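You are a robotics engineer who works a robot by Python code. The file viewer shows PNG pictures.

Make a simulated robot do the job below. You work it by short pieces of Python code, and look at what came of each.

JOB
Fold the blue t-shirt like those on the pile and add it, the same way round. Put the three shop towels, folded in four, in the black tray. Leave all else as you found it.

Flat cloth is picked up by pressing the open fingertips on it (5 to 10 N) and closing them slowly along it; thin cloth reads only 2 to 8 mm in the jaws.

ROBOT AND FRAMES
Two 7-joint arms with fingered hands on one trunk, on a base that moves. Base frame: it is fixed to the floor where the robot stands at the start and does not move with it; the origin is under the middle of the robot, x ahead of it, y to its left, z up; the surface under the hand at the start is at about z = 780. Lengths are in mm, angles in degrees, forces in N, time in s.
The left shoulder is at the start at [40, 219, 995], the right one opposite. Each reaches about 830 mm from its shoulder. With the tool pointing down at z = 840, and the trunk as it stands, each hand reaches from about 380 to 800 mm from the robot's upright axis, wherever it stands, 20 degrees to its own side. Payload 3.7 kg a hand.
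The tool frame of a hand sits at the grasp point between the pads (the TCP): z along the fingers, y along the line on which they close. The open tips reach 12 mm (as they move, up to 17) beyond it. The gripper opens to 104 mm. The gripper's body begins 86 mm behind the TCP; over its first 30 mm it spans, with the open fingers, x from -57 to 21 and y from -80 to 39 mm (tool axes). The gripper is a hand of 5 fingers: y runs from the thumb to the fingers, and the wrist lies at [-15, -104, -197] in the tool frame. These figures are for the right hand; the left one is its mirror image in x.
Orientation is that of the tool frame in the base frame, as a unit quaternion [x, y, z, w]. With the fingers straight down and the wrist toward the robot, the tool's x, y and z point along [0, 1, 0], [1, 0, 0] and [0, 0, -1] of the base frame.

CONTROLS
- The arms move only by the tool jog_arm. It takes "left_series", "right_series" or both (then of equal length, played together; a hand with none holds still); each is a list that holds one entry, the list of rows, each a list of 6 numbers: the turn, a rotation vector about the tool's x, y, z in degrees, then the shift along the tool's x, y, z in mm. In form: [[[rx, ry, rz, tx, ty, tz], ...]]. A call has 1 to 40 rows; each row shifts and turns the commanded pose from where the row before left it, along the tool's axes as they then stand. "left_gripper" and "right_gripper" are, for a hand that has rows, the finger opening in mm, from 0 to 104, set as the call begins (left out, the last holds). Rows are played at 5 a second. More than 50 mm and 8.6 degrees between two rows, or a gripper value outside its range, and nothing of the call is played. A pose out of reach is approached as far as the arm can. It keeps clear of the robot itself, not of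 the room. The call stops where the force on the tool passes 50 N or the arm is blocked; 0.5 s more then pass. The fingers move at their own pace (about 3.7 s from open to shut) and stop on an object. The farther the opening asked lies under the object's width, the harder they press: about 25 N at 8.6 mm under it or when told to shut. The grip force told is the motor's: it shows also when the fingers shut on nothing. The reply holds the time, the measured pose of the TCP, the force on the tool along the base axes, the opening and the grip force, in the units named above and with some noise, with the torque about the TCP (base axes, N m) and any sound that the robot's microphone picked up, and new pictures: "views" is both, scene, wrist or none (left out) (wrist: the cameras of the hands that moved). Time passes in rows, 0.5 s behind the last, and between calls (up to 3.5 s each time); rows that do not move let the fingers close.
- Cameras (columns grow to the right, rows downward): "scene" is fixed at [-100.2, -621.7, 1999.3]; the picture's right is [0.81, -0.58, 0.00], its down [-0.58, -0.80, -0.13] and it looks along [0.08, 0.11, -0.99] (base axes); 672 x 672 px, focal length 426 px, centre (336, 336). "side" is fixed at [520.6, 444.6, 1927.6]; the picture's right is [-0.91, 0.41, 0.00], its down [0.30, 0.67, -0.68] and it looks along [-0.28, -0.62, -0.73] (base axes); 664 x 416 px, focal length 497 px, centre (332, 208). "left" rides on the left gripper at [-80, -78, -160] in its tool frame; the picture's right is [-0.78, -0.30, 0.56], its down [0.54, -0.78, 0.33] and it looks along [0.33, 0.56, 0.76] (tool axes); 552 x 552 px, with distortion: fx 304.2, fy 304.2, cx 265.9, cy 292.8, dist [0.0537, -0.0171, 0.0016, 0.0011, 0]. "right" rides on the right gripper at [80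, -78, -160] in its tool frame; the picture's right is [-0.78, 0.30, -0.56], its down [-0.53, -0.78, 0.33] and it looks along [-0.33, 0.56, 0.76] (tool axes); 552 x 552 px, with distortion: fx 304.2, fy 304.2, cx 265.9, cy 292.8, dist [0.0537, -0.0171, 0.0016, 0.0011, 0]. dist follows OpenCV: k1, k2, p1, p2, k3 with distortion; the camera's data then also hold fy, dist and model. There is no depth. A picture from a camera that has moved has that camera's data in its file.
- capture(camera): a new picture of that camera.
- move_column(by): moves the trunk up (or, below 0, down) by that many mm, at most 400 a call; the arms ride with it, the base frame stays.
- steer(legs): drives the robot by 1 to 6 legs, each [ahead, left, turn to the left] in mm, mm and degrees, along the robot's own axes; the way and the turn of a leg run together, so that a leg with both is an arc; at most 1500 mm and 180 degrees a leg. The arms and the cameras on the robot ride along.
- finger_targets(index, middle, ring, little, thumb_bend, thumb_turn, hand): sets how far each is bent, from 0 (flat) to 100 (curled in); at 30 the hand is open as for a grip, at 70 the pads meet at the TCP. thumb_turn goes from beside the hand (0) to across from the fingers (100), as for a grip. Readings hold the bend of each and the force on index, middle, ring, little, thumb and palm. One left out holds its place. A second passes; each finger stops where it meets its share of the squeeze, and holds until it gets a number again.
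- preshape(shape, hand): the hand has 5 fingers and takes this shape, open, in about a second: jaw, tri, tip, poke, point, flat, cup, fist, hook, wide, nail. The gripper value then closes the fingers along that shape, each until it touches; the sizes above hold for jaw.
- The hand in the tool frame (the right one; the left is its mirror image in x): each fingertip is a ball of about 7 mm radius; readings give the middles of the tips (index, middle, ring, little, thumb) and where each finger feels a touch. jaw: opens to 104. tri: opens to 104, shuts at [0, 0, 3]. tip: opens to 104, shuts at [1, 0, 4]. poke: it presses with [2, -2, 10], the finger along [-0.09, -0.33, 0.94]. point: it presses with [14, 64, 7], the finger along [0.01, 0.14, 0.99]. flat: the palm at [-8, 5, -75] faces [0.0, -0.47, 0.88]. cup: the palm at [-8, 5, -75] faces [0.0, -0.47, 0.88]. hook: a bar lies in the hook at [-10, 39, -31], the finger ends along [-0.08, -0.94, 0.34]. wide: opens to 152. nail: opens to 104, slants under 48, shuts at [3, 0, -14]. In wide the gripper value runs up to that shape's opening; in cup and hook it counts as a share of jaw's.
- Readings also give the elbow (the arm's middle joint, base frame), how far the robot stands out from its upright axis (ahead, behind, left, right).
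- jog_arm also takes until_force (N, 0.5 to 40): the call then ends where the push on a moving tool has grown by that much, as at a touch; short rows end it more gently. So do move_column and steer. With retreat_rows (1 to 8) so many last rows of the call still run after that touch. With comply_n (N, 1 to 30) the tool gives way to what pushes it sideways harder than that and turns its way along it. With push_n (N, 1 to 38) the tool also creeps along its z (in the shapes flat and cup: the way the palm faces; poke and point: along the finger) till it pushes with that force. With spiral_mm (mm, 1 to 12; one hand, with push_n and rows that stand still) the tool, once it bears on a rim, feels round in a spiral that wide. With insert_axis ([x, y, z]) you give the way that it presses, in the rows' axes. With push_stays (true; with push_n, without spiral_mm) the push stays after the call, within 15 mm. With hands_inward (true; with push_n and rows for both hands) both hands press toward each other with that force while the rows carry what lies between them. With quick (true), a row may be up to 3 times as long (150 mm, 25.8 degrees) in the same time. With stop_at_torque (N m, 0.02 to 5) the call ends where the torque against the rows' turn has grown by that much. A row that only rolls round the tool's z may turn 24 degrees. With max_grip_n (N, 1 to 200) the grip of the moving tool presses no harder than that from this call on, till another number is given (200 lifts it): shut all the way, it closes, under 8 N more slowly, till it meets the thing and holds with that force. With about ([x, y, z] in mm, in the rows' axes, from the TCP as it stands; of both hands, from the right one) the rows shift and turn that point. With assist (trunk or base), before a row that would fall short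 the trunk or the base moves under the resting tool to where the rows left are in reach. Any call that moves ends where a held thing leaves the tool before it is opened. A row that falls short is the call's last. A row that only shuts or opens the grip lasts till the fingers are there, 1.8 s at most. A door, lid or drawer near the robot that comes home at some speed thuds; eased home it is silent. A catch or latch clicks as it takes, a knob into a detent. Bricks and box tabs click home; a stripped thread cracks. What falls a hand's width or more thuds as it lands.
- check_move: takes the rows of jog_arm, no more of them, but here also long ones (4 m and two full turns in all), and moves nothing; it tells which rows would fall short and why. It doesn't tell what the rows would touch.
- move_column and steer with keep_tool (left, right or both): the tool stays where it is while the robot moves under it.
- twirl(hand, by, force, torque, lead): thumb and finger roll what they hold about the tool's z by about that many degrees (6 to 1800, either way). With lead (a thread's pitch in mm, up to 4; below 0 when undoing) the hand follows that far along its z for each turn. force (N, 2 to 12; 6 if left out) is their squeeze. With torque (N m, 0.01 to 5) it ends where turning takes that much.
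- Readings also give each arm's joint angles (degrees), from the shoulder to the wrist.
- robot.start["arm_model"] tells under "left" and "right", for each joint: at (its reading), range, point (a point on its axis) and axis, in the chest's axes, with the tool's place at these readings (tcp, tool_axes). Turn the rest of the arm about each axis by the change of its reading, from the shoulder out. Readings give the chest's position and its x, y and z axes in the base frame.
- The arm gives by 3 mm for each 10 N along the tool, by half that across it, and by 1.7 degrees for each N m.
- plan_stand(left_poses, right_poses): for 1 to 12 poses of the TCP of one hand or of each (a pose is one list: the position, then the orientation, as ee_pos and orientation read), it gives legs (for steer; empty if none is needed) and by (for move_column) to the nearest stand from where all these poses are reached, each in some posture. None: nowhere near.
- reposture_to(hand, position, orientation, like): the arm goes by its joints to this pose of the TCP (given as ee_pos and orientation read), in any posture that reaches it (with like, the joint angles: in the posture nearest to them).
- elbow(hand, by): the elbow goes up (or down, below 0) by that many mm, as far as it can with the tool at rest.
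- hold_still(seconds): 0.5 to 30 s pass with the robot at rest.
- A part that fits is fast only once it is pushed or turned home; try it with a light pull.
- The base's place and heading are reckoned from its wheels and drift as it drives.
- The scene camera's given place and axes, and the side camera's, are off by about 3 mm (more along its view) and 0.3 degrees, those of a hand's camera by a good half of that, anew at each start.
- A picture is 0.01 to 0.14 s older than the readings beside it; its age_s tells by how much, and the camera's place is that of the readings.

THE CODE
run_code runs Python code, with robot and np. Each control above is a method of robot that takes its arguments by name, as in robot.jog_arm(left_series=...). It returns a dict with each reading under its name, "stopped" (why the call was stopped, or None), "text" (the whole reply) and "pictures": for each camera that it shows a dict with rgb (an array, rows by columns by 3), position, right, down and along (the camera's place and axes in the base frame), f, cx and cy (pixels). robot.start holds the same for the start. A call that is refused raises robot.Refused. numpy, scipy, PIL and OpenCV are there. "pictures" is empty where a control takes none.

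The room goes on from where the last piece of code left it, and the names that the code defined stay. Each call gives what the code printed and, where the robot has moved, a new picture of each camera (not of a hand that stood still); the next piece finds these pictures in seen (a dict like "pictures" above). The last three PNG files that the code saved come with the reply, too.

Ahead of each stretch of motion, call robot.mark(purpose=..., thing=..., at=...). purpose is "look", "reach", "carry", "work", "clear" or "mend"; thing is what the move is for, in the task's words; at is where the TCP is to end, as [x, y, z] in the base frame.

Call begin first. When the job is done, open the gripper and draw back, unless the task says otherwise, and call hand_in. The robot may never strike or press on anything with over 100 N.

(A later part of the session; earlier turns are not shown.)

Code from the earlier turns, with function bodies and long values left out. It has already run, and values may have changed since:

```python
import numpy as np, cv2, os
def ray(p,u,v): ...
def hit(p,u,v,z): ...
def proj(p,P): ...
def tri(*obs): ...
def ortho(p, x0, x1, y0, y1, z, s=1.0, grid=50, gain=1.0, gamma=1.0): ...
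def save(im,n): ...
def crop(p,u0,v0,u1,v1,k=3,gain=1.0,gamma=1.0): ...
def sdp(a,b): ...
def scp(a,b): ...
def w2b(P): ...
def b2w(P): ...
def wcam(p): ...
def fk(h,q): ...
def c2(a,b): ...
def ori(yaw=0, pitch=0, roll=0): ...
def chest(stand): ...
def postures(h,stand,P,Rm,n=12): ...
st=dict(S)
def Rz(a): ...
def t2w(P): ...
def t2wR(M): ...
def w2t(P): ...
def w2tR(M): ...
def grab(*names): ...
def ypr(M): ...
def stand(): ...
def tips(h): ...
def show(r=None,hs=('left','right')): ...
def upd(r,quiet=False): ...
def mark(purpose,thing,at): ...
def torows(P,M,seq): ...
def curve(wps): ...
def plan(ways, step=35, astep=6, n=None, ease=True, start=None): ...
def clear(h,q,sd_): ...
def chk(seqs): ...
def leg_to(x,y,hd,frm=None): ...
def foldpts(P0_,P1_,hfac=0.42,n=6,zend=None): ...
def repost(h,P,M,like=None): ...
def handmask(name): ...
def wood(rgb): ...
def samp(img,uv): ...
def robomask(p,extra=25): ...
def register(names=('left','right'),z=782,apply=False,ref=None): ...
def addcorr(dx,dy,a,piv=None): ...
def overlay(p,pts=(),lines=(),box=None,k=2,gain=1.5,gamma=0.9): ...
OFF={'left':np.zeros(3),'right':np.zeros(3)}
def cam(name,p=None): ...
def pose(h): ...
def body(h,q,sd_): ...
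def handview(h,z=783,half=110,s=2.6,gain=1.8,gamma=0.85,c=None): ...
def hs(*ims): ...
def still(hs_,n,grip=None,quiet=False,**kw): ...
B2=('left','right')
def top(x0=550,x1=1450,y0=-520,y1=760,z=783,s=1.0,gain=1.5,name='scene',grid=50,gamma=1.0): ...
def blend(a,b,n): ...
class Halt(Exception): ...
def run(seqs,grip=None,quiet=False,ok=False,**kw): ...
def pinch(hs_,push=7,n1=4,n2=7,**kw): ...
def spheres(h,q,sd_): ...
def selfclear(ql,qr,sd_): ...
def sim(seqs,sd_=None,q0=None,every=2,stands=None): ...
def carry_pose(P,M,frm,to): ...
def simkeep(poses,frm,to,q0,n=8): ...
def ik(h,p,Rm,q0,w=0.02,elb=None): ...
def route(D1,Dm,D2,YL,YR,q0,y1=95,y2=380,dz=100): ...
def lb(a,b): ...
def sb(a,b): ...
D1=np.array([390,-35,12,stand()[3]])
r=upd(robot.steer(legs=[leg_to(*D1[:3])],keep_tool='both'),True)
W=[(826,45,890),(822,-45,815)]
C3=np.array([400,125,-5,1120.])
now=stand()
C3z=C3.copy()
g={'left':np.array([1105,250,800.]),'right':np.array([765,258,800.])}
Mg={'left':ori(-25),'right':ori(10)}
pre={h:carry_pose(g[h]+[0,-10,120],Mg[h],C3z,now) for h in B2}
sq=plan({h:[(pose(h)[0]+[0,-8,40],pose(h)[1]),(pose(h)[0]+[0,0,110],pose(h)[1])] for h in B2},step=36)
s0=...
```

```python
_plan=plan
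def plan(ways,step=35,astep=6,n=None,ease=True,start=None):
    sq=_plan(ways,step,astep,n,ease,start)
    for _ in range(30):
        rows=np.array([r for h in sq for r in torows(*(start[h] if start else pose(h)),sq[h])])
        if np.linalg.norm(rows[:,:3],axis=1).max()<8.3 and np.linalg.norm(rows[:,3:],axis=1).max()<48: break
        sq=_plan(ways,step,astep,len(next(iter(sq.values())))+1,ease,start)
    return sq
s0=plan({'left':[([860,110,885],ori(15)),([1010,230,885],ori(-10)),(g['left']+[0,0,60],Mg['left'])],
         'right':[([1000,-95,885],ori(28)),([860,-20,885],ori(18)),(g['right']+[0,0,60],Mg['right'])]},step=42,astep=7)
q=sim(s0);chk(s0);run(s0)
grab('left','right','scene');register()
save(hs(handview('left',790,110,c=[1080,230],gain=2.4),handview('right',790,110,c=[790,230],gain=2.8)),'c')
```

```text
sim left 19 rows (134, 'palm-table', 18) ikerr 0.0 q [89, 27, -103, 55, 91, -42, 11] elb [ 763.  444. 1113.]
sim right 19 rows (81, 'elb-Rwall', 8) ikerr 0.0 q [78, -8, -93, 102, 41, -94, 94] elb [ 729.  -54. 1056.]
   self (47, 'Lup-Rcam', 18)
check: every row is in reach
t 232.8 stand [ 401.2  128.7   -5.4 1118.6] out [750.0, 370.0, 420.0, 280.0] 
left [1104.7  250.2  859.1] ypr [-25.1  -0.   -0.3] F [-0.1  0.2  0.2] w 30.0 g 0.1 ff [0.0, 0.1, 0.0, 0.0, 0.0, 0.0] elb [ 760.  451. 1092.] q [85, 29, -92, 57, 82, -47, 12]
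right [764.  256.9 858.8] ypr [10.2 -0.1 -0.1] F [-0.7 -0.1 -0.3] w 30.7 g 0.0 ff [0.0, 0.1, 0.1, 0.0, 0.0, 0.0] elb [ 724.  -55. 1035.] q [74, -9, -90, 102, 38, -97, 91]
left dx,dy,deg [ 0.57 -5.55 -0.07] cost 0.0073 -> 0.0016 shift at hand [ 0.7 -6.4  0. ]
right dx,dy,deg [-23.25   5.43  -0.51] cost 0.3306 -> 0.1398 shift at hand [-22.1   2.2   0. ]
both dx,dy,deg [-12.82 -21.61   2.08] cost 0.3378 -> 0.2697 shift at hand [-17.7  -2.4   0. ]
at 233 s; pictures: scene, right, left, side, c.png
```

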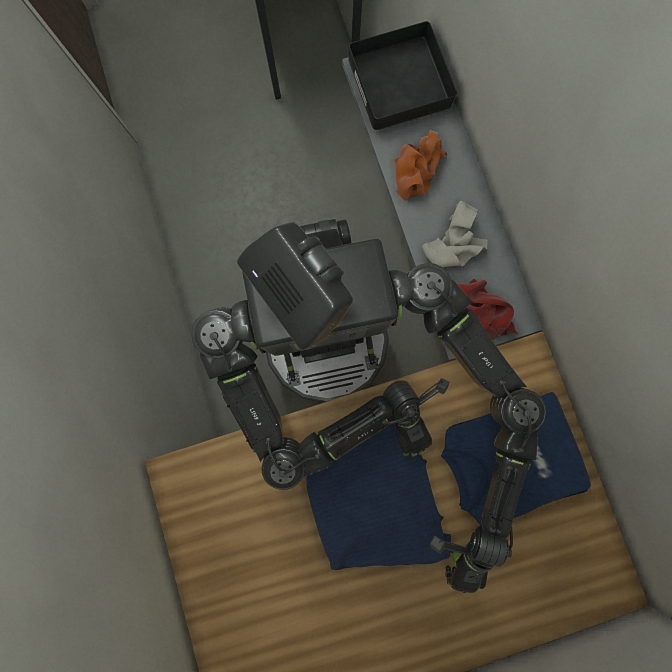

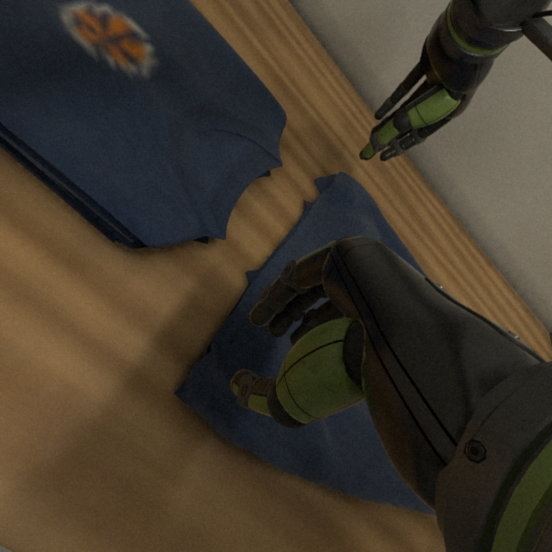

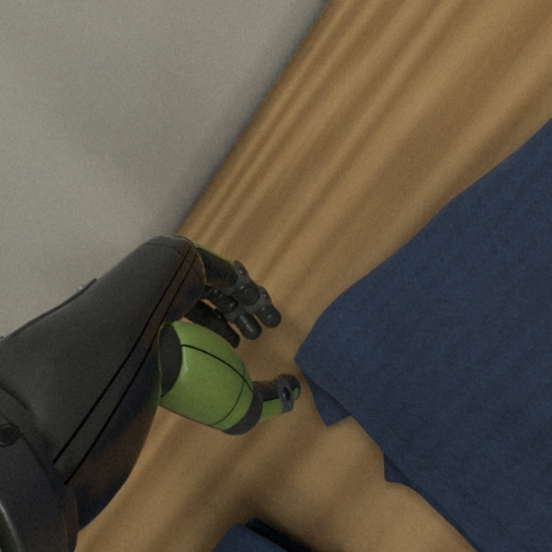

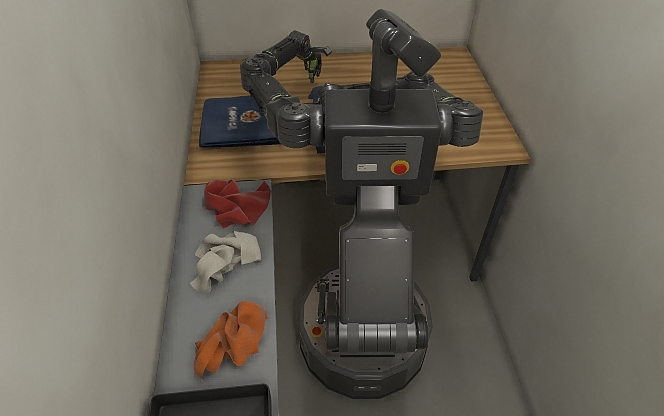

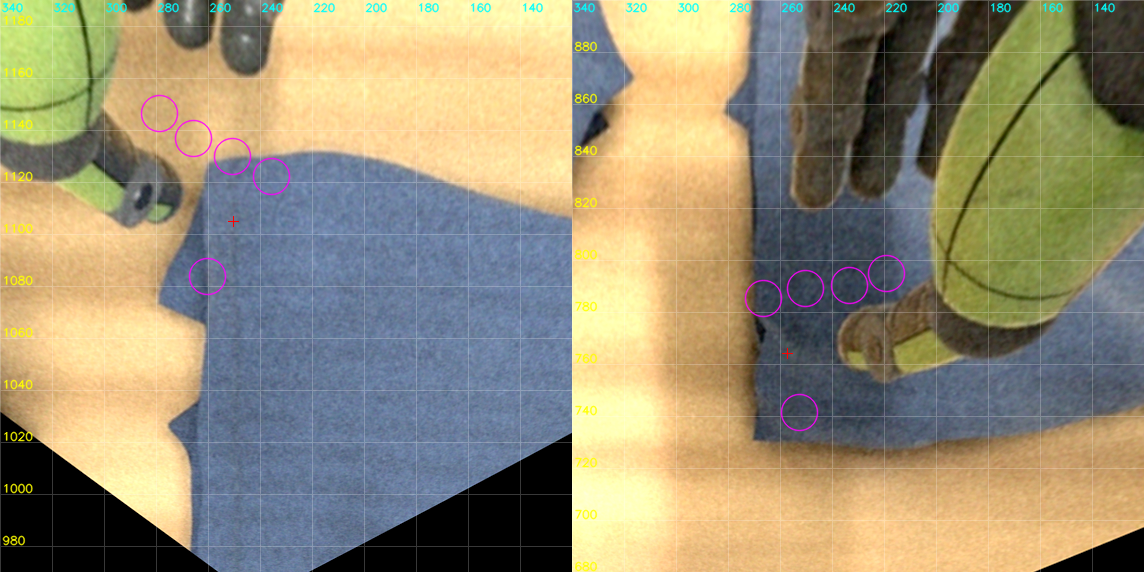

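```python
OFF['right']+=[14,0,0];OFF['left']+=[3,-5,0]
sq=plan({'left':[([1124,244,825],ori(-22)),([1125,244,803],ori(-20))],'right':[([760,256,825],ori(10)),([758,256,803],ori(10))]},step=22)
sim(sq);chk(sq);run(sq,{'left':26,'right':26},quiet=True)
r=pinch(B2)
pl,pr=pose('left')[0],pose('right')[0]
sq=plan({'left':[(pl+[-2,-6,25],ori(-20)),(pl+[-8,-55,85],ori(-22))],'right':[(pr+[0,-6,25],ori(10)),(pr+[3,-55,85],ori(8))]},step=18)
r=run(sq)
```

```text
sim left 5 rows (77, 'palm-table', 4) ikerr 0.0 q [79, 21, -93, 43, 81, -42, 11] elb [ 766.  414. 1061.]
sim right 5 rows (77, 'palm-table', 4) ikerr 0.0 q [68, -8, -97, 102, 31, -95, 94] elb [ 713.  -55. 1000.]
   self (31, 'Lup-Rcam', 0)
check: every row is in reach
t 238.5 stand [ 401.2  128.7   -5.4 1119.5] out [750.0, 370.0, 380.0, 280.0] 
left [1125.1  243.2  794.7] ypr [-20.1   0.2   0.1] F [-1.8  0.1  7.4] w 0.0 g 24.9 ff [0.1, 0.0, 0.0, 0.0, 0.1, 0.0] elb [ 766.  414. 1057.] q [78, 22, -92, 44, 79, -41, 12]
right [758.4 257.  794.4] ypr [10.2  0.2  0.1] F [0.2 1.5 6.1] w 0.0 g 25.5 ff [0.0, 0.1, 0.0, 0.1, 0.0, 0.0] elb [702. -57. 979.] q [63, -8, -95, 102, 27, -96, 91]
t 240.5 stand [ 401.2  128.7   -5.4 1119.1] out [750.0, 370.0, 380.0, 270.0] 
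left [1117.7  188.8  875.6] ypr [-21.7  -0.2  -0.1] F [-0.3  0.2  0. ] w 0.0 g 25.2 ff [0.1, 0.0, 0.0, 0.0, 0.1, 0.0] elb [ 774.  402. 1098.] q [86, 20, -91, 51, 77, -50, 19]
right [760.8 200.9 876.2] ypr [ 7.8 -0.1 -0.2] F [-0.6  0.2 -0.3] w 0.0 g 24.6 ff [0.0, 0.0, 0.1, 0.0, 0.0, 0.0] elb [ 729.  -99. 1045.] q [76, -1, -89, 115, 41, -103, 95]
at 241 s; pictures: scene, right, left, side
```

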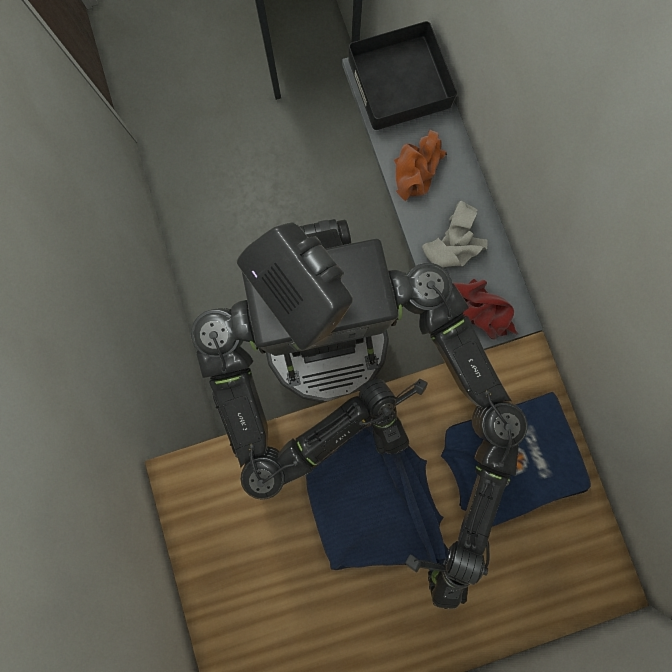

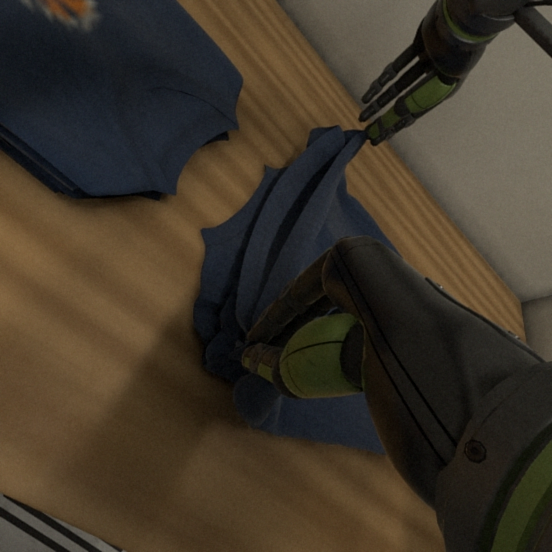

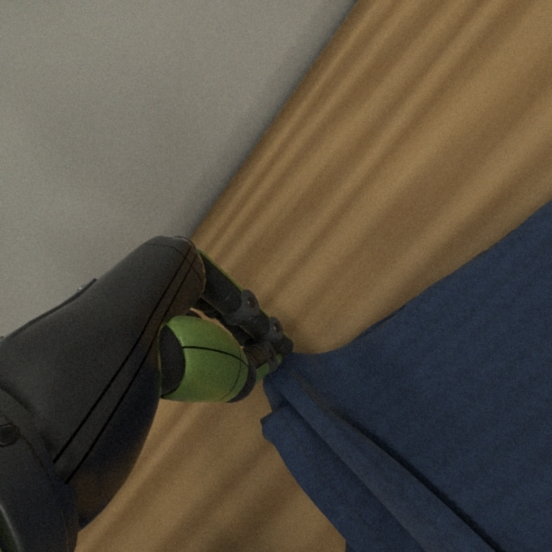

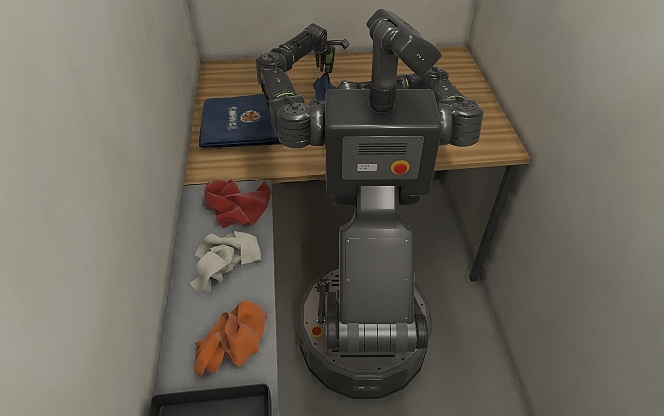

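```python
s1=plan({'left':[([1100,60,1000],ori(-25)),([1090,-50,1055],ori(-28))],'right':[([770,70,1000],ori(3)),([775,-45,1055],ori(-3))]},step=32);q=sim(s1)
C4=np.array([445,62,-40,1119.])
b={h:s1[h][-1] for h in B2};q=simkeep(b,stand(),C4,q,5)
s2=plan({'left':[([1085,-150,1000],ori(-30,3)),([1082,-240,920],ori(-33,5))],'right':[([778,-150,1000],ori(-7)),([780,-245,920],ori(-10))]},step=30,start=b);q=sim(s2,C4,q)
chk(s1);run(s1,quiet=True)
r=upd(robot.steer(legs=[leg_to(*C4[:3])],keep_tool='both'),True);assert not r['stopped']
s2=plan({'left':[([1085,-150,1000],ori(-30,3)),([1082,-240,920],ori(-33,5))],'right':[([778,-150,1000],ori(-7)),([780,-245,920],ori(-10))]},step=30);q=sim(s2);chk(s2);run(s2)
print(clear('right',st['right_joint angles'],stand()))
```

```text
sim left 13 rows (160, 'palm-table', 0) ikerr 28.8 q [103, -22, -87, 8, 88, -61, 8] elb [ 727.  184. 1183.]
sim right 13 rows (76, 'elb-Rwall', 12) ikerr 0.0 q [113, 48, -83, 133, 81, -92, 83] elb [ 607. -331. 1213.]
   self (45, 'Lup-Rcam', 0)
sim left 5 rows (258, 'lf-Fwall', 0) ikerr 0.1 q [112, 57, -96, 93, 75, -77, 49] elb [ 916.  290. 1188.]
sim right 5 rows (77, 'elb-Rwall', 0) ikerr 0.0 q [116, 5, -83, 115, 81, -78, 79] elb [ 550. -317. 1262.]
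   self (57, 'Rwr-head', 4)
sim left 11 rows (190, 'cam-Rwall', 10) ikerr 0.0 q [95, 29, -101, 72, 60, -58, 61] elb [ 925.  128. 1139.]
sim right 11 rows (-21, 'elb-Rwall', 10) ikerr 0.0 q [101, 32, -103, 119, 61, -61, 67] elb [ 449. -423. 1169.]
   self (64, 'Rwr-head', 0)
check: left hand would fall short: row 10, 11, 12, 13 (row 10: the arm is stretched; short by 8.0 mm and 0.0 degrees; no clear posture reaches the last pose from here; it does with the base 100.0 mm ahead and 0.0 to the left; it does with the tool turned by [-21.0, 22.0, 0.0] degrees about the base axes; with assist the robot looks for a place from which the rows are in reach)
  > left hand out of reach, approached as far as the arm can: row 10 (row 10: the arm is stretched; short by 8.0 mm and 0.0 degrees)
t 244.6 stand [ 401.2  128.7   -5.4 1119.6] out [750.0, 370.0, 290.0, 450.0] 
left [1094.2    8.7 1028.8] ypr [-26.5  -0.    0.1] F [-0.3  0.1 -0.2] w 0.0 g 25.5 ff [0.1, 0.0, 0.1, 0.0, 0.0, 0.0] elb [ 741.  198. 1177.] q [100, -18, -79, 6, 81, -64, 3]
right [ 772.5   12.  1031.4] ypr [-0.1  0.  -0.1] F [-0.2 -0.4 -0.4] w 0.0 g 24.7 ff [0.0, 0.1, 0.1, 0.1, 0.1, 0.0] elb [ 668. -282. 1184.] q [102, 34, -76, 133, 74, -100, 90]
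Traceback (most recent call last):
  File "code70", line 6, in <module>
    chk(s1);run(s1,quiet=True)
            ~~~^^^^^^^^^^^^^^^
  File "code28", line 9, in run
    raise Halt(str(r['stopped']))
Halt: None
at 245 s; pictures: scene, right, left, side
```

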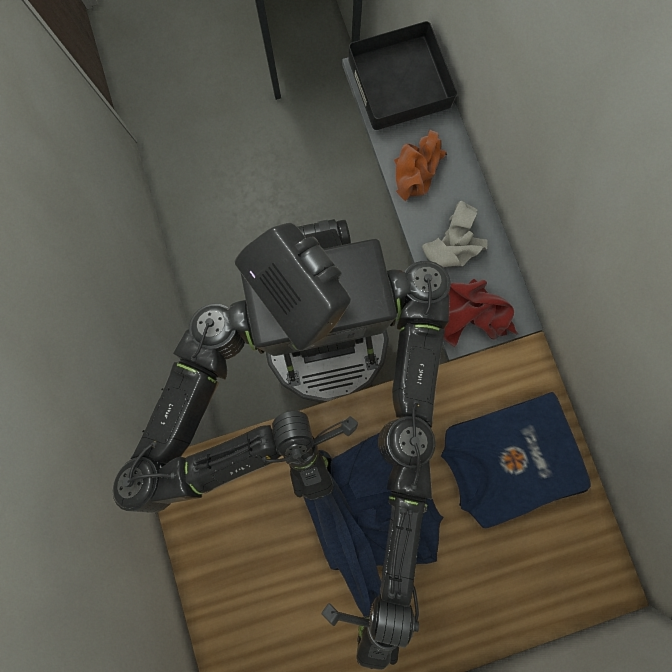

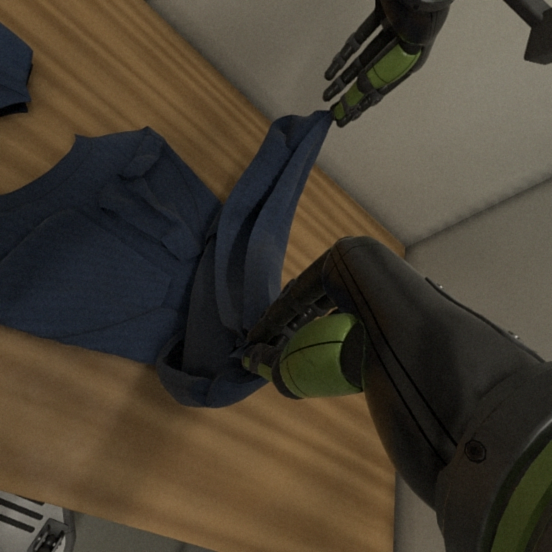

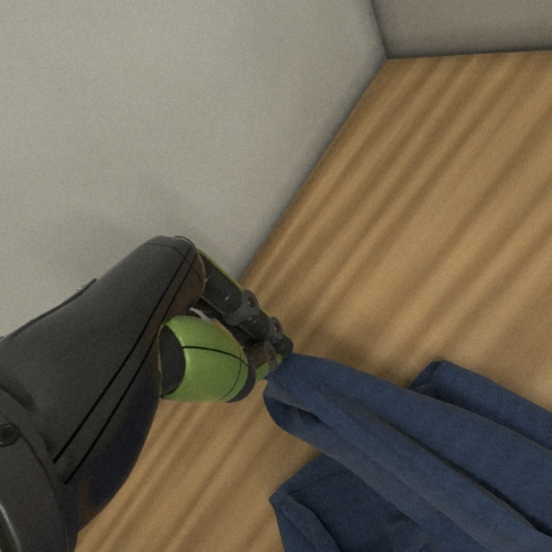

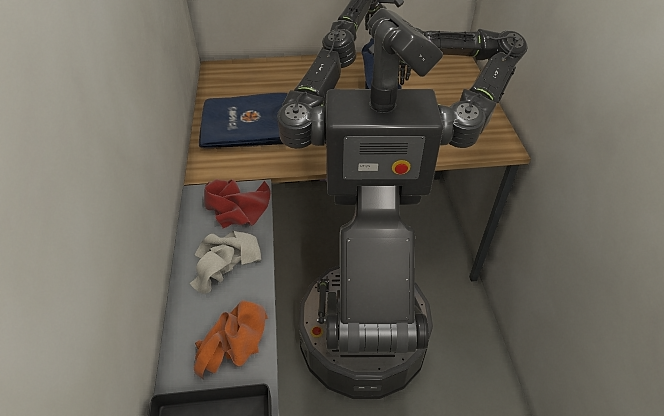

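```python
def chk(seqs):
    r=robot.check_move(**{h+'_series':[torows(*pose(h),s)] for h,s in seqs.items()})
    if 'every row is in reach' not in r['text']:
        raise Halt('check: '+' | '.join(l for l in r['text'].split('\n') if 'fingertips at' not in l))
C4=np.array([432,92,-34,1119.])
q=simkeep({h:pose(h) for h in B2},stand(),C4,None,5)
W={'left':[([1085,-60,1045],ori(-28,2)),([1075,-150,975],ori(-30,5)),([1070,-215,905],ori(-33,8))],'right':[([778,-60,1045],ori(-3)),([782,-150,975],ori(-6)),([785,-215,900],ori(-8))]}
q=sim(plan(W,step=30),C4,q)
```

```text
sim left 5 rows (163, 'lf-Fwall', 4) ikerr 116.6 q [104, 12, -84, 3, 83, -81, -3] elb [ 866.  120. 1198.]
sim right 5 rows (120, 'elb-Rwall', 0) ikerr 0.0 q [111, 4, -84, 117, 75, -81, 83] elb [ 587. -278. 1238.]
   self (24, 'Lup-Rcam', 4)
sim left 13 rows (168, 'lf-Fwall', 0) ikerr 114.0 q [88, -10, -92, 3, 78, -51, 19] elb [ 803.   19. 1108.]
sim right 13 rows (-1, 'elb-Rwall', 12) ikerr 0.0 q [95, 38, -101, 119, 56, -63, 66] elb [ 460. -405. 1141.]
   self (32, 'Lup-Rcam', 0)
at 245 s; pictures: none, as the robot has not moved
```

```python
sq=plan({'left':[([1068,5,1032],ori(-27,2))],'right':[([770,0,1036],ori(-1))]},n=2,ease=False);chk(sq);run(sq)
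assert st['left_joint angles'][3]>18
q=simkeep({h:pose(h) for h in B2},stand(),C4,None,5)
W={'left':[([1075,-60,1045],ori(-28,2)),([1075,-150,975],ori(-30,5)),([1070,-205,900],ori(-33,8))],'right':[([775,-60,1045],ori(-3)),([782,-150,975],ori(-6)),([785,-200,895],ori(-8))]}
q=sim(plan(W,step=30),C4,q)
r=upd(robot.steer(legs=[leg_to(*C4[:3])],keep_tool='both'),True);assert not r['stopped']
sq=plan(W,step=30);chk(sq);run(sq)
print(clear('right',st['right_joint angles'],stand()))
```

```text
t 246.0 stand [ 401.2  128.7   -5.4 1119.8] out [720.0, 370.0, 270.0, 460.0] 
left [1067.5    5.5 1031.6] ypr [-26.9   1.7  -0. ] F [ 0.1 -0.1 -0.2] w 0.0 g 25.0 ff [0.0, 0.0, 0.0, 0.0, 0.1, 0.0] elb [ 769.  284. 1182.] q [101, -2, -89, 42, 81, -63, 26]
right [ 7.7040e+02 -6.0000e-01  1.0363e+03] ypr [-1.  -0.1  0.1] F [-0.1 -0.3 -0.8] w 0.0 g 25.0 ff [0.0, 0.0, 0.0, 0.1, 0.1, 0.0] elb [ 660. -293. 1184.] q [103, 37, -75, 134, 76, -100, 89]
sim left 5 rows (277, 'sh-table', 4) ikerr 0.0 q [107, 54, -94, 96, 71, -74, 52] elb [ 886.  349. 1177.]
sim right 5 rows (110, 'elb-Rwall', 0) ikerr 0.0 q [110, 6, -83, 118, 76, -83, 82] elb [ 581. -288. 1233.]
   self (63, 'Rwr-head', 4)
sim left 12 rows (172, 'palm-table', 11) ikerr 0.0 q [91, 21, -99, 67, 55, -55, 62] elb [ 894.  165. 1119.]
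sim right 12 rows (4, 'elb-Rwall', 11) ikerr 0.0 q [93, 36, -99, 120, 54, -65, 68] elb [ 470. -401. 1131.]
   self (70, 'Rwr-head', 0)
t 255.4 stand [ 432.3   90.   -35.4 1119.1] out [730.0, 370.0, 410.0, 450.0] 
left [1070.8 -205.1  899.7] ypr [-32.8   8.2   0.2] F [0.3 0.1 0.4] w 0.0 g 3.3 ff [0.0, 0.0, 0.0, 0.0, 0.0, 0.1] elb [ 901.  168. 1123.] q [91, 24, -100, 71, 54, -56, 64]
right [ 784.4 -200.4  895.2] ypr [-8.1  0.1  0.1] F [-0.5  0.4 -0.1] w 0.0 g 25.4 ff [0.1, 0.0, 0.1, 0.0, 0.1, 0.0] elb [ 466. -402. 1086.] q [83, 35, -87, 120, 52, -73, 63]
(5, 'elb-Rwall')
at 255 s; pictures: scene, right, left, side
```

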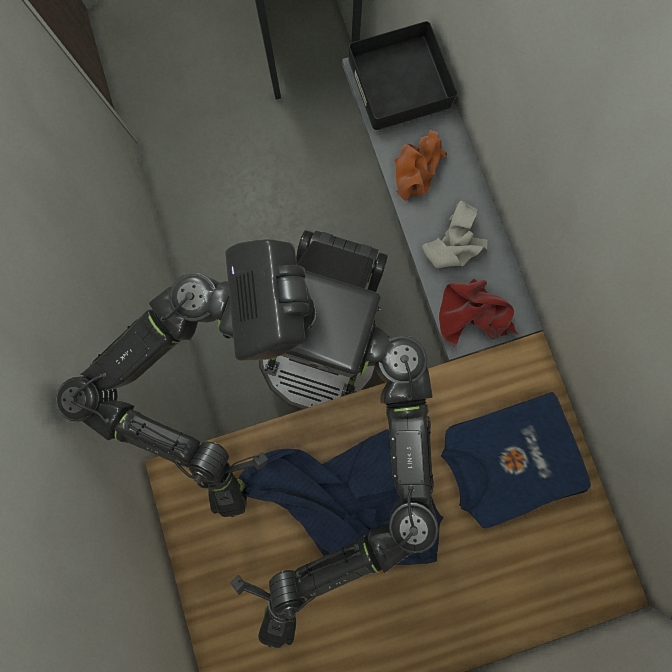

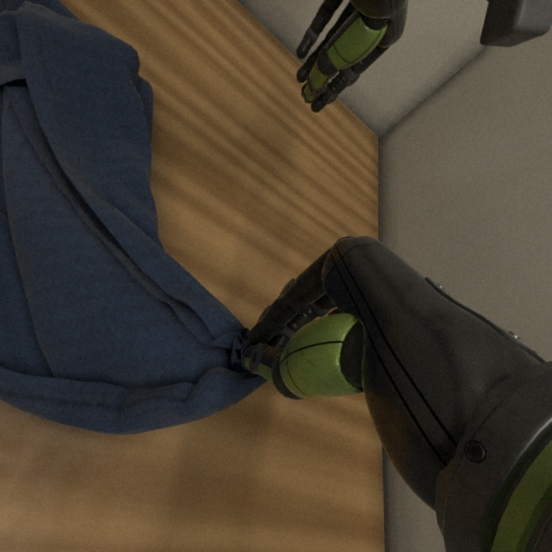

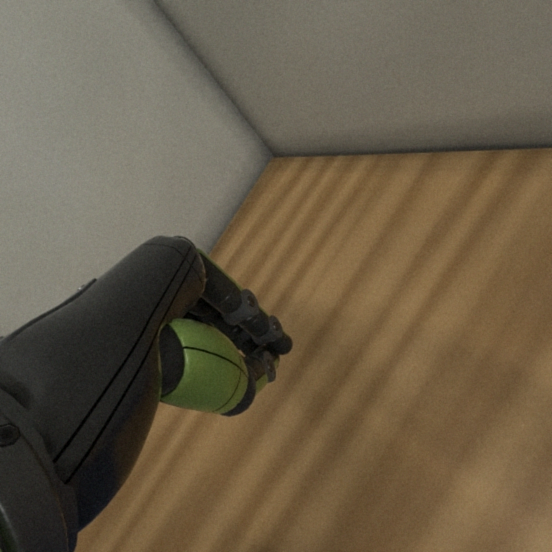

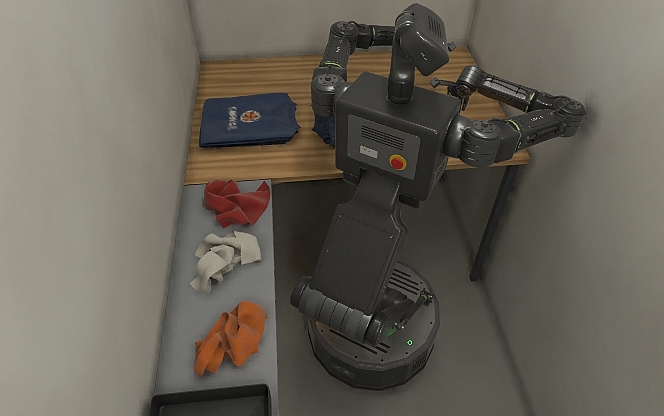

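```python
upd(robot.elbow(hand='right',by=-170));print(clear('right',st['right_joint angles'],stand()))
save(top(640,1200,-450,400,z=790,s=1.4,gain=2.0),'a')
grab('right');save(crop(cam('right'),0,0,330,470,2,2.8,0.9),'b')
```

```text
t 257.1 stand [ 432.3   90.   -35.4 1119.5] out [730.0, 370.0, 410.0, 390.0] 
left [1070.6 -205.1  899.8] ypr [-32.8   8.2   0.1] F [ 0.1 -0.1  0.1] w 0.0 g 2.5 ff [0.0, 0.1, 0.0, 0.0, 0.0, 0.0] elb [ 901.  168. 1123.] q [91, 24, -100, 71, 54, -56, 64]
right [ 784.7 -201.3  895.6] ypr [-8.2  0.1 -0.1] F [-0.5  0.3 -0.4] w 0.0 g 24.7 ff [0.0, 0.0, 0.0, 0.0, 0.0, 0.0] elb [ 471. -325.  923.] q [47, 21, -46, 120, 34, -99, 36]
(62, 'elb-Rwall')
at 258 s; pictures: scene, side, a.png, b.png
```

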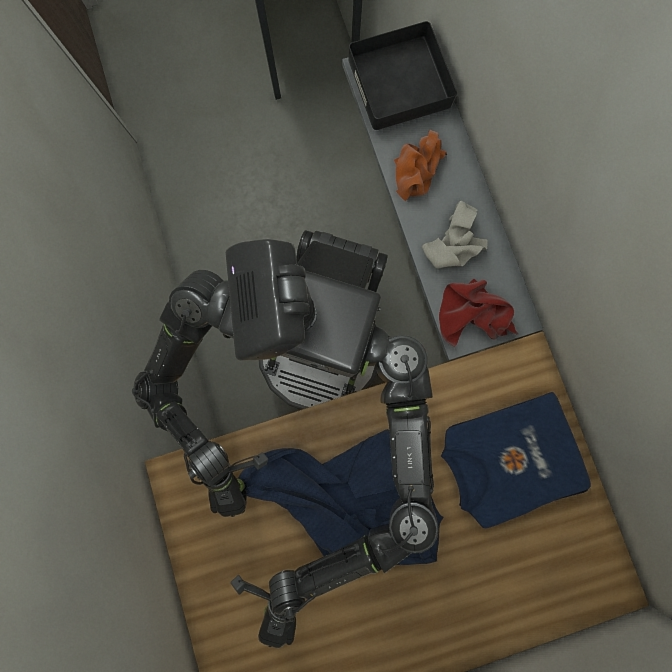

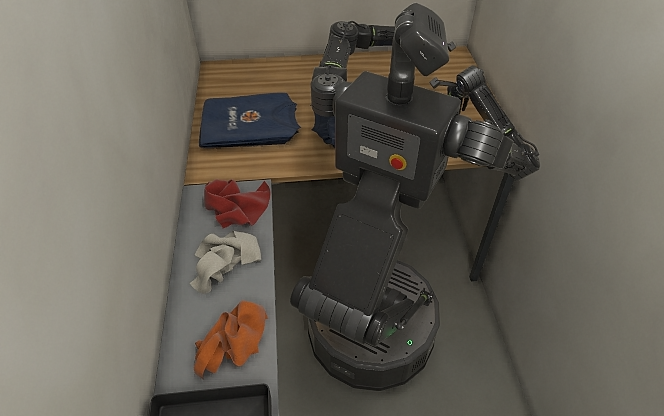

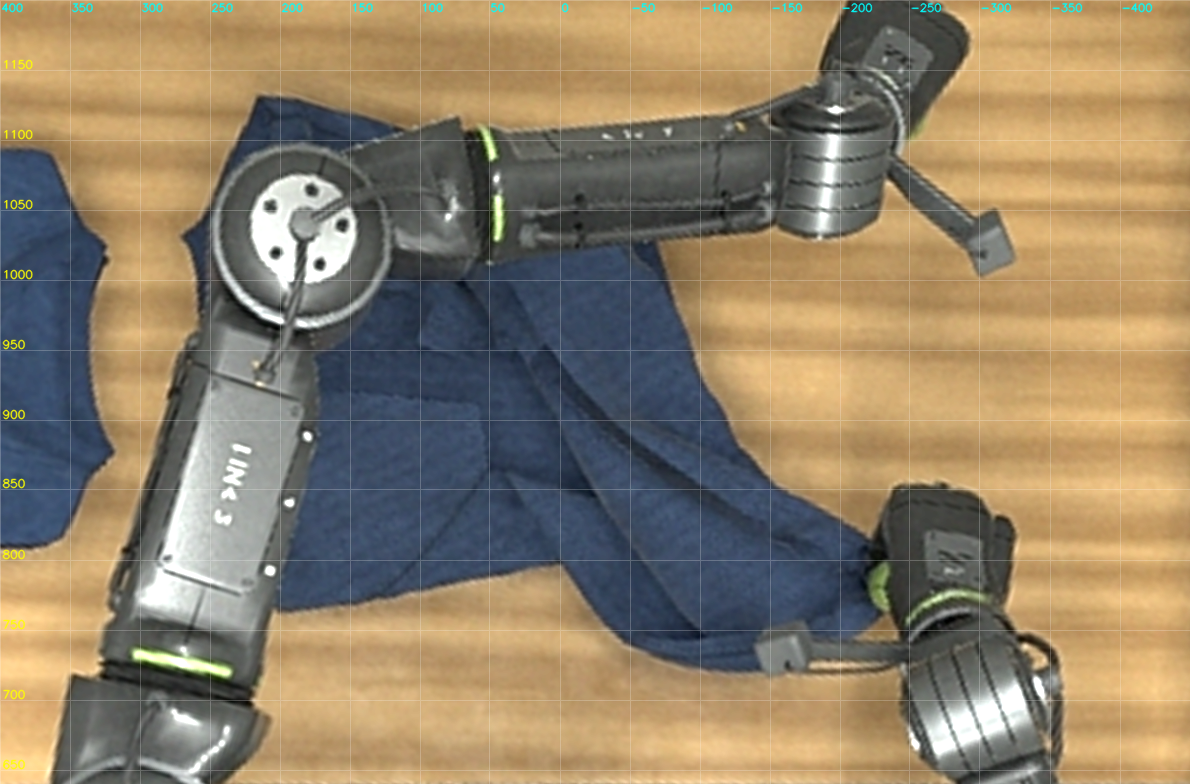

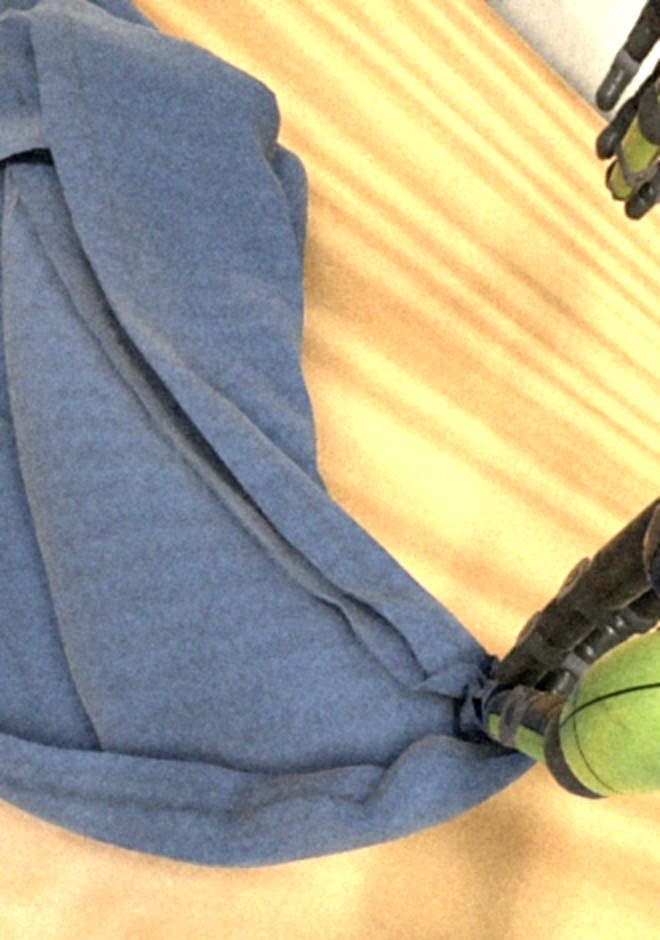

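```python
mark('mend','blue t-shirt',[1060,90,800])
sq=plan({'left':[([1100,-60,915],ori(-25,3)),([1090,130,905],ori(-15))]},step=40);sim(sq);chk(sq);run(sq,{'left':32})
save(top(640,1200,-450,400,z=790,s=1.4,gain=2.0),'a')
grab('left');save(crop(cam('left'),200,200,552,552,3,2.6,0.9),'b')
```

```text
sim left 11 rows (174, 'palm-table', 0) ikerr 0.0 q [97, 75, -101, 105, 59, -63, 59] elb [ 851.  433. 1127.]
   self (118, 'Lcam-Rpalm', 0)
t 260.7 stand [ 432.3   90.   -35.4 1119.3] out [560.0, 370.0, 590.0, 390.0] 
left [1090.9  130.   905.8] ypr [-15.1  -0.3   0. ] F [-0.  -0.2 -0.1] w 30.7 g 0.1 ff [0.1, 0.0, 0.0, 0.1, 0.0, 0.0] elb [ 849.  433. 1127.] q [96, 75, -100, 105, 59, -64, 59]
right [ 785.7 -200.2  895.2] ypr [-8.2  0.1 -0.2] F [-0.3  0.1 -0.5] w 0.0 g 24.9 ff [0.1, 0.0, 0.0, 0.1, 0.0, 0.0] elb [ 471. -325.  924.] q [47, 21, -46, 120, 34, -99, 36]
at 261 s; pictures: scene, left, side, a.png, b.png
```

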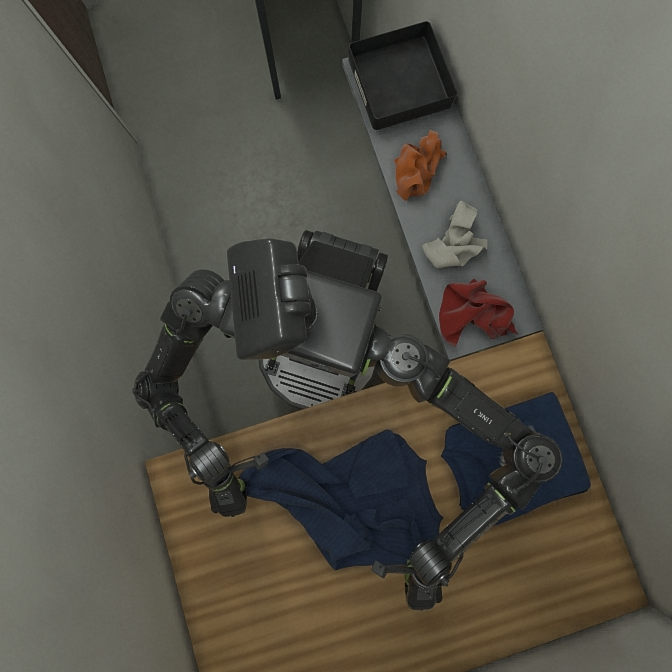

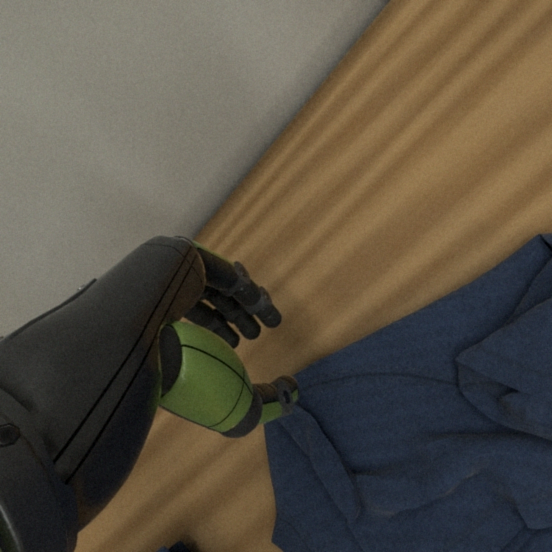

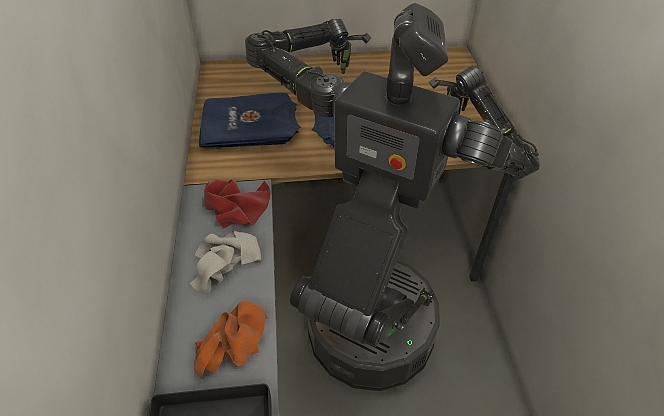

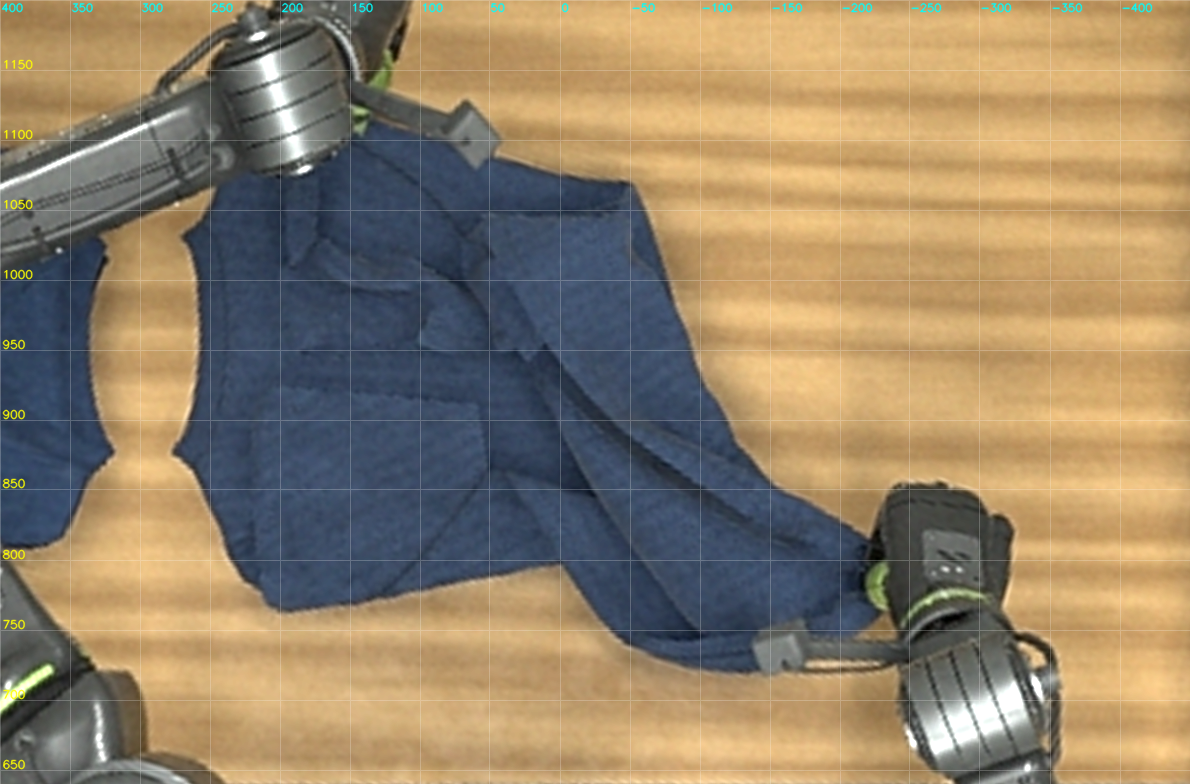

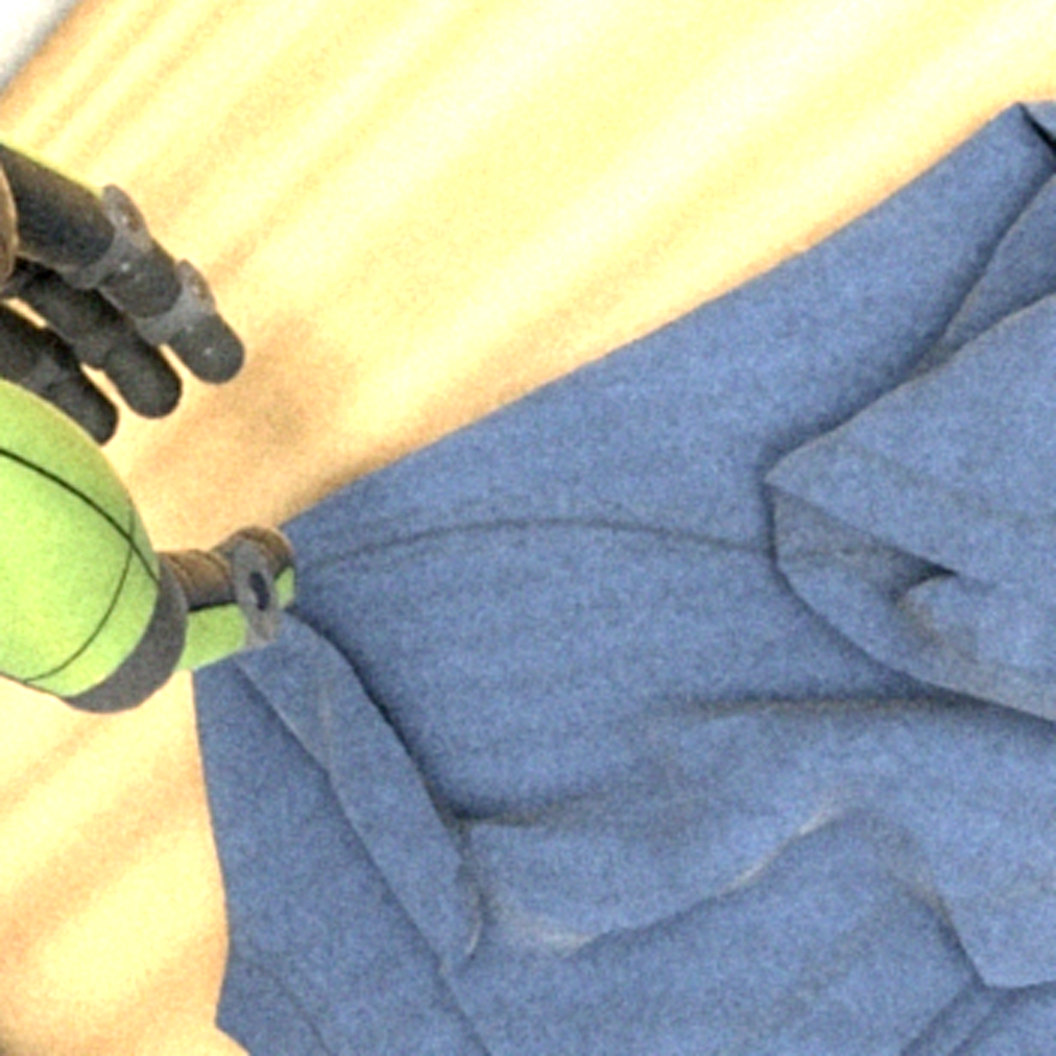

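```python
grab('left','right','scene');cl,cr,cs=cam('left'),cam('right'),cam('scene')
save(crop(cs,320,470,450,590,7,2.4,0.95),'a')
save(hs(handview('left',800,110,c=[1020,50],gain=2.6),crop(cr,0,0,190,190,3,3,0.9)),'b')
print(proj(cs,np.array([1045,55,790.])))
for z in(790,800,810,820,830): P=hit(cl,455.5,360,z);print(P.round(),proj(cs,P).round(1),proj(cr,P).round(1))
```

```text
[369.19363449 547.65056753]
[1040.   55.  790.] [368.6 545.9] [26.9 24.2]
[1039.   56.  800.] [369.  546.6] [24.9 13.5]
[1037.   56.  810.] [369.3 547.3] [22.7  2.1]
[1036.   57.  820.] [369.7 547.9] [20.5 -9.9]
[1034.   58.  830.] [370.  548.6] [ 18.1 -22.7]
at 261 s; pictures: a.png, b.png
```

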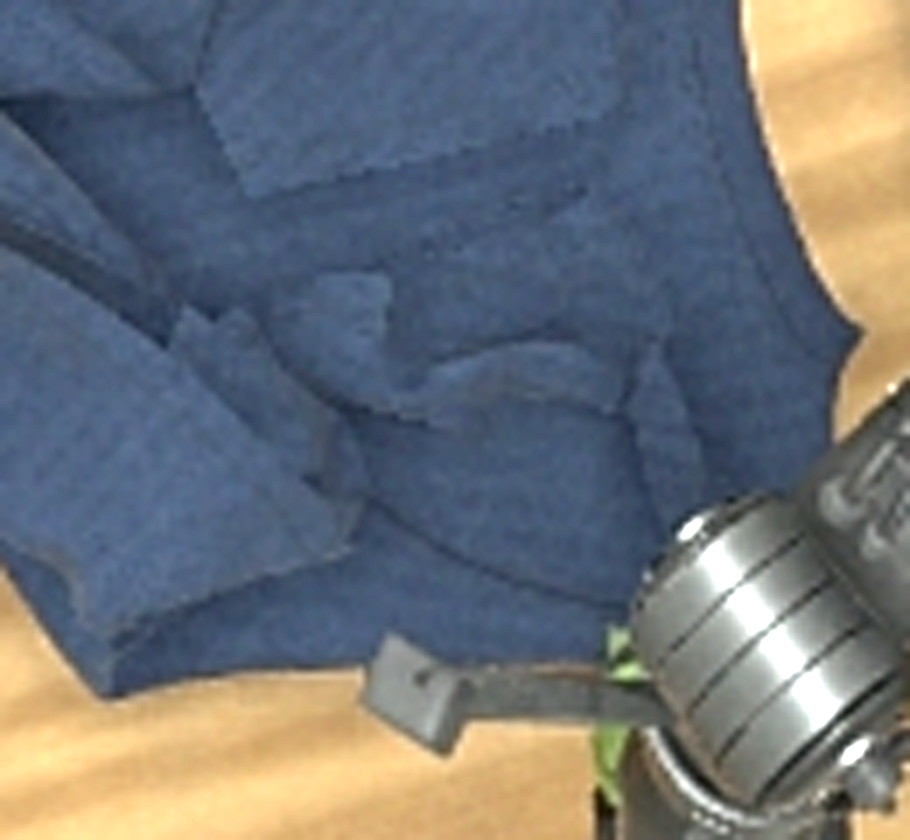

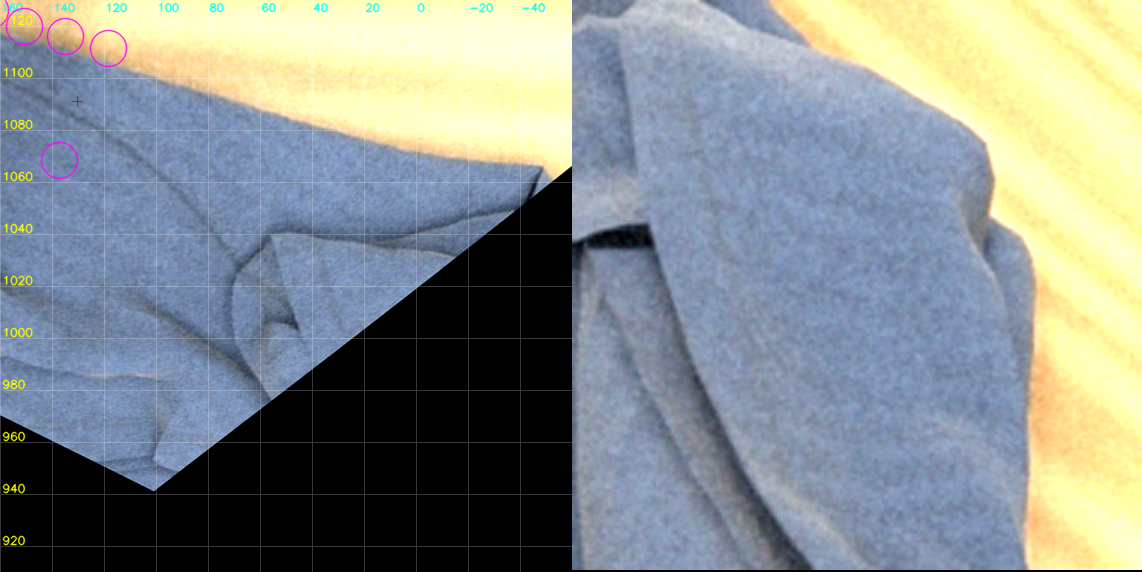

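```python
sq=plan({'left':[([1035,50,850],ori(-18)),([1024,38,808],ori(-20))]},step=28);sim(sq);chk(sq);run(sq,{'left':42},quiet=True)
still(('left',),9,{'left':0})
sq=plan({'left':[([1026,30,840],ori(-20)),([1035,-10,900],ori(-22))]},step=20);chk(sq);run(sq)
```

```text
sim left 8 rows (82, 'palm-table', 7) ikerr 0.0 q [84, 61, -104, 109, 42, -62, 81] elb [ 886.  368. 1095.]
   self (175, 'Lcam-Rif', 7)
t 266.8 stand [ 432.3   90.   -35.4 1118.5] out [550.0, 370.0, 560.0, 390.0] 
left [1023.9   38.2  808.5] ypr [-19.9  -0.    0.1] F [-0.3 -0.3  0.5] w 0.0 g 25.2 ff [0.0, 0.0, 0.0, 0.0, 0.0, 0.0] elb [ 886.  368. 1098.] q [85, 61, -105, 110, 42, -62, 81]
right [ 785.7 -200.2  895.3] ypr [-8.2  0.1 -0.2] F [-0.6  0.1 -0.1] w 0.0 g 24.7 ff [0.0, 0.0, 0.1, 0.1, 0.0, 0.0] elb [ 472. -325.  923.] q [47, 21, -46, 120, 34, -99, 36]
t 268.9 stand [ 432.3   90.   -35.4 1118. ] out [590.0, 370.0, 540.0, 390.0] 
left [1034.4   -9.9  899.6] ypr [-21.9   0.   -0.1] F [ 0.1  0.1 -0.5] w 0.0 g 25.1 ff [0.1, 0.1, 0.1, 0.0, 0.0, 0.0] elb [ 897.  337. 1133.] q [95, 55, -101, 106, 56, -69, 73]
right [ 785.8 -200.3  895.2] ypr [-8.2  0.1 -0.2] F [-0.4  0.1 -0.3] w 0.0 g 25.0 ff [0.0, 0.0, 0.0, 0.0, 0.0, 0.0] elb [ 472. -325.  923.] q [47, 21, -46, 120, 34, -99, 36]
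at 269 s; pictures: scene, left, side
```

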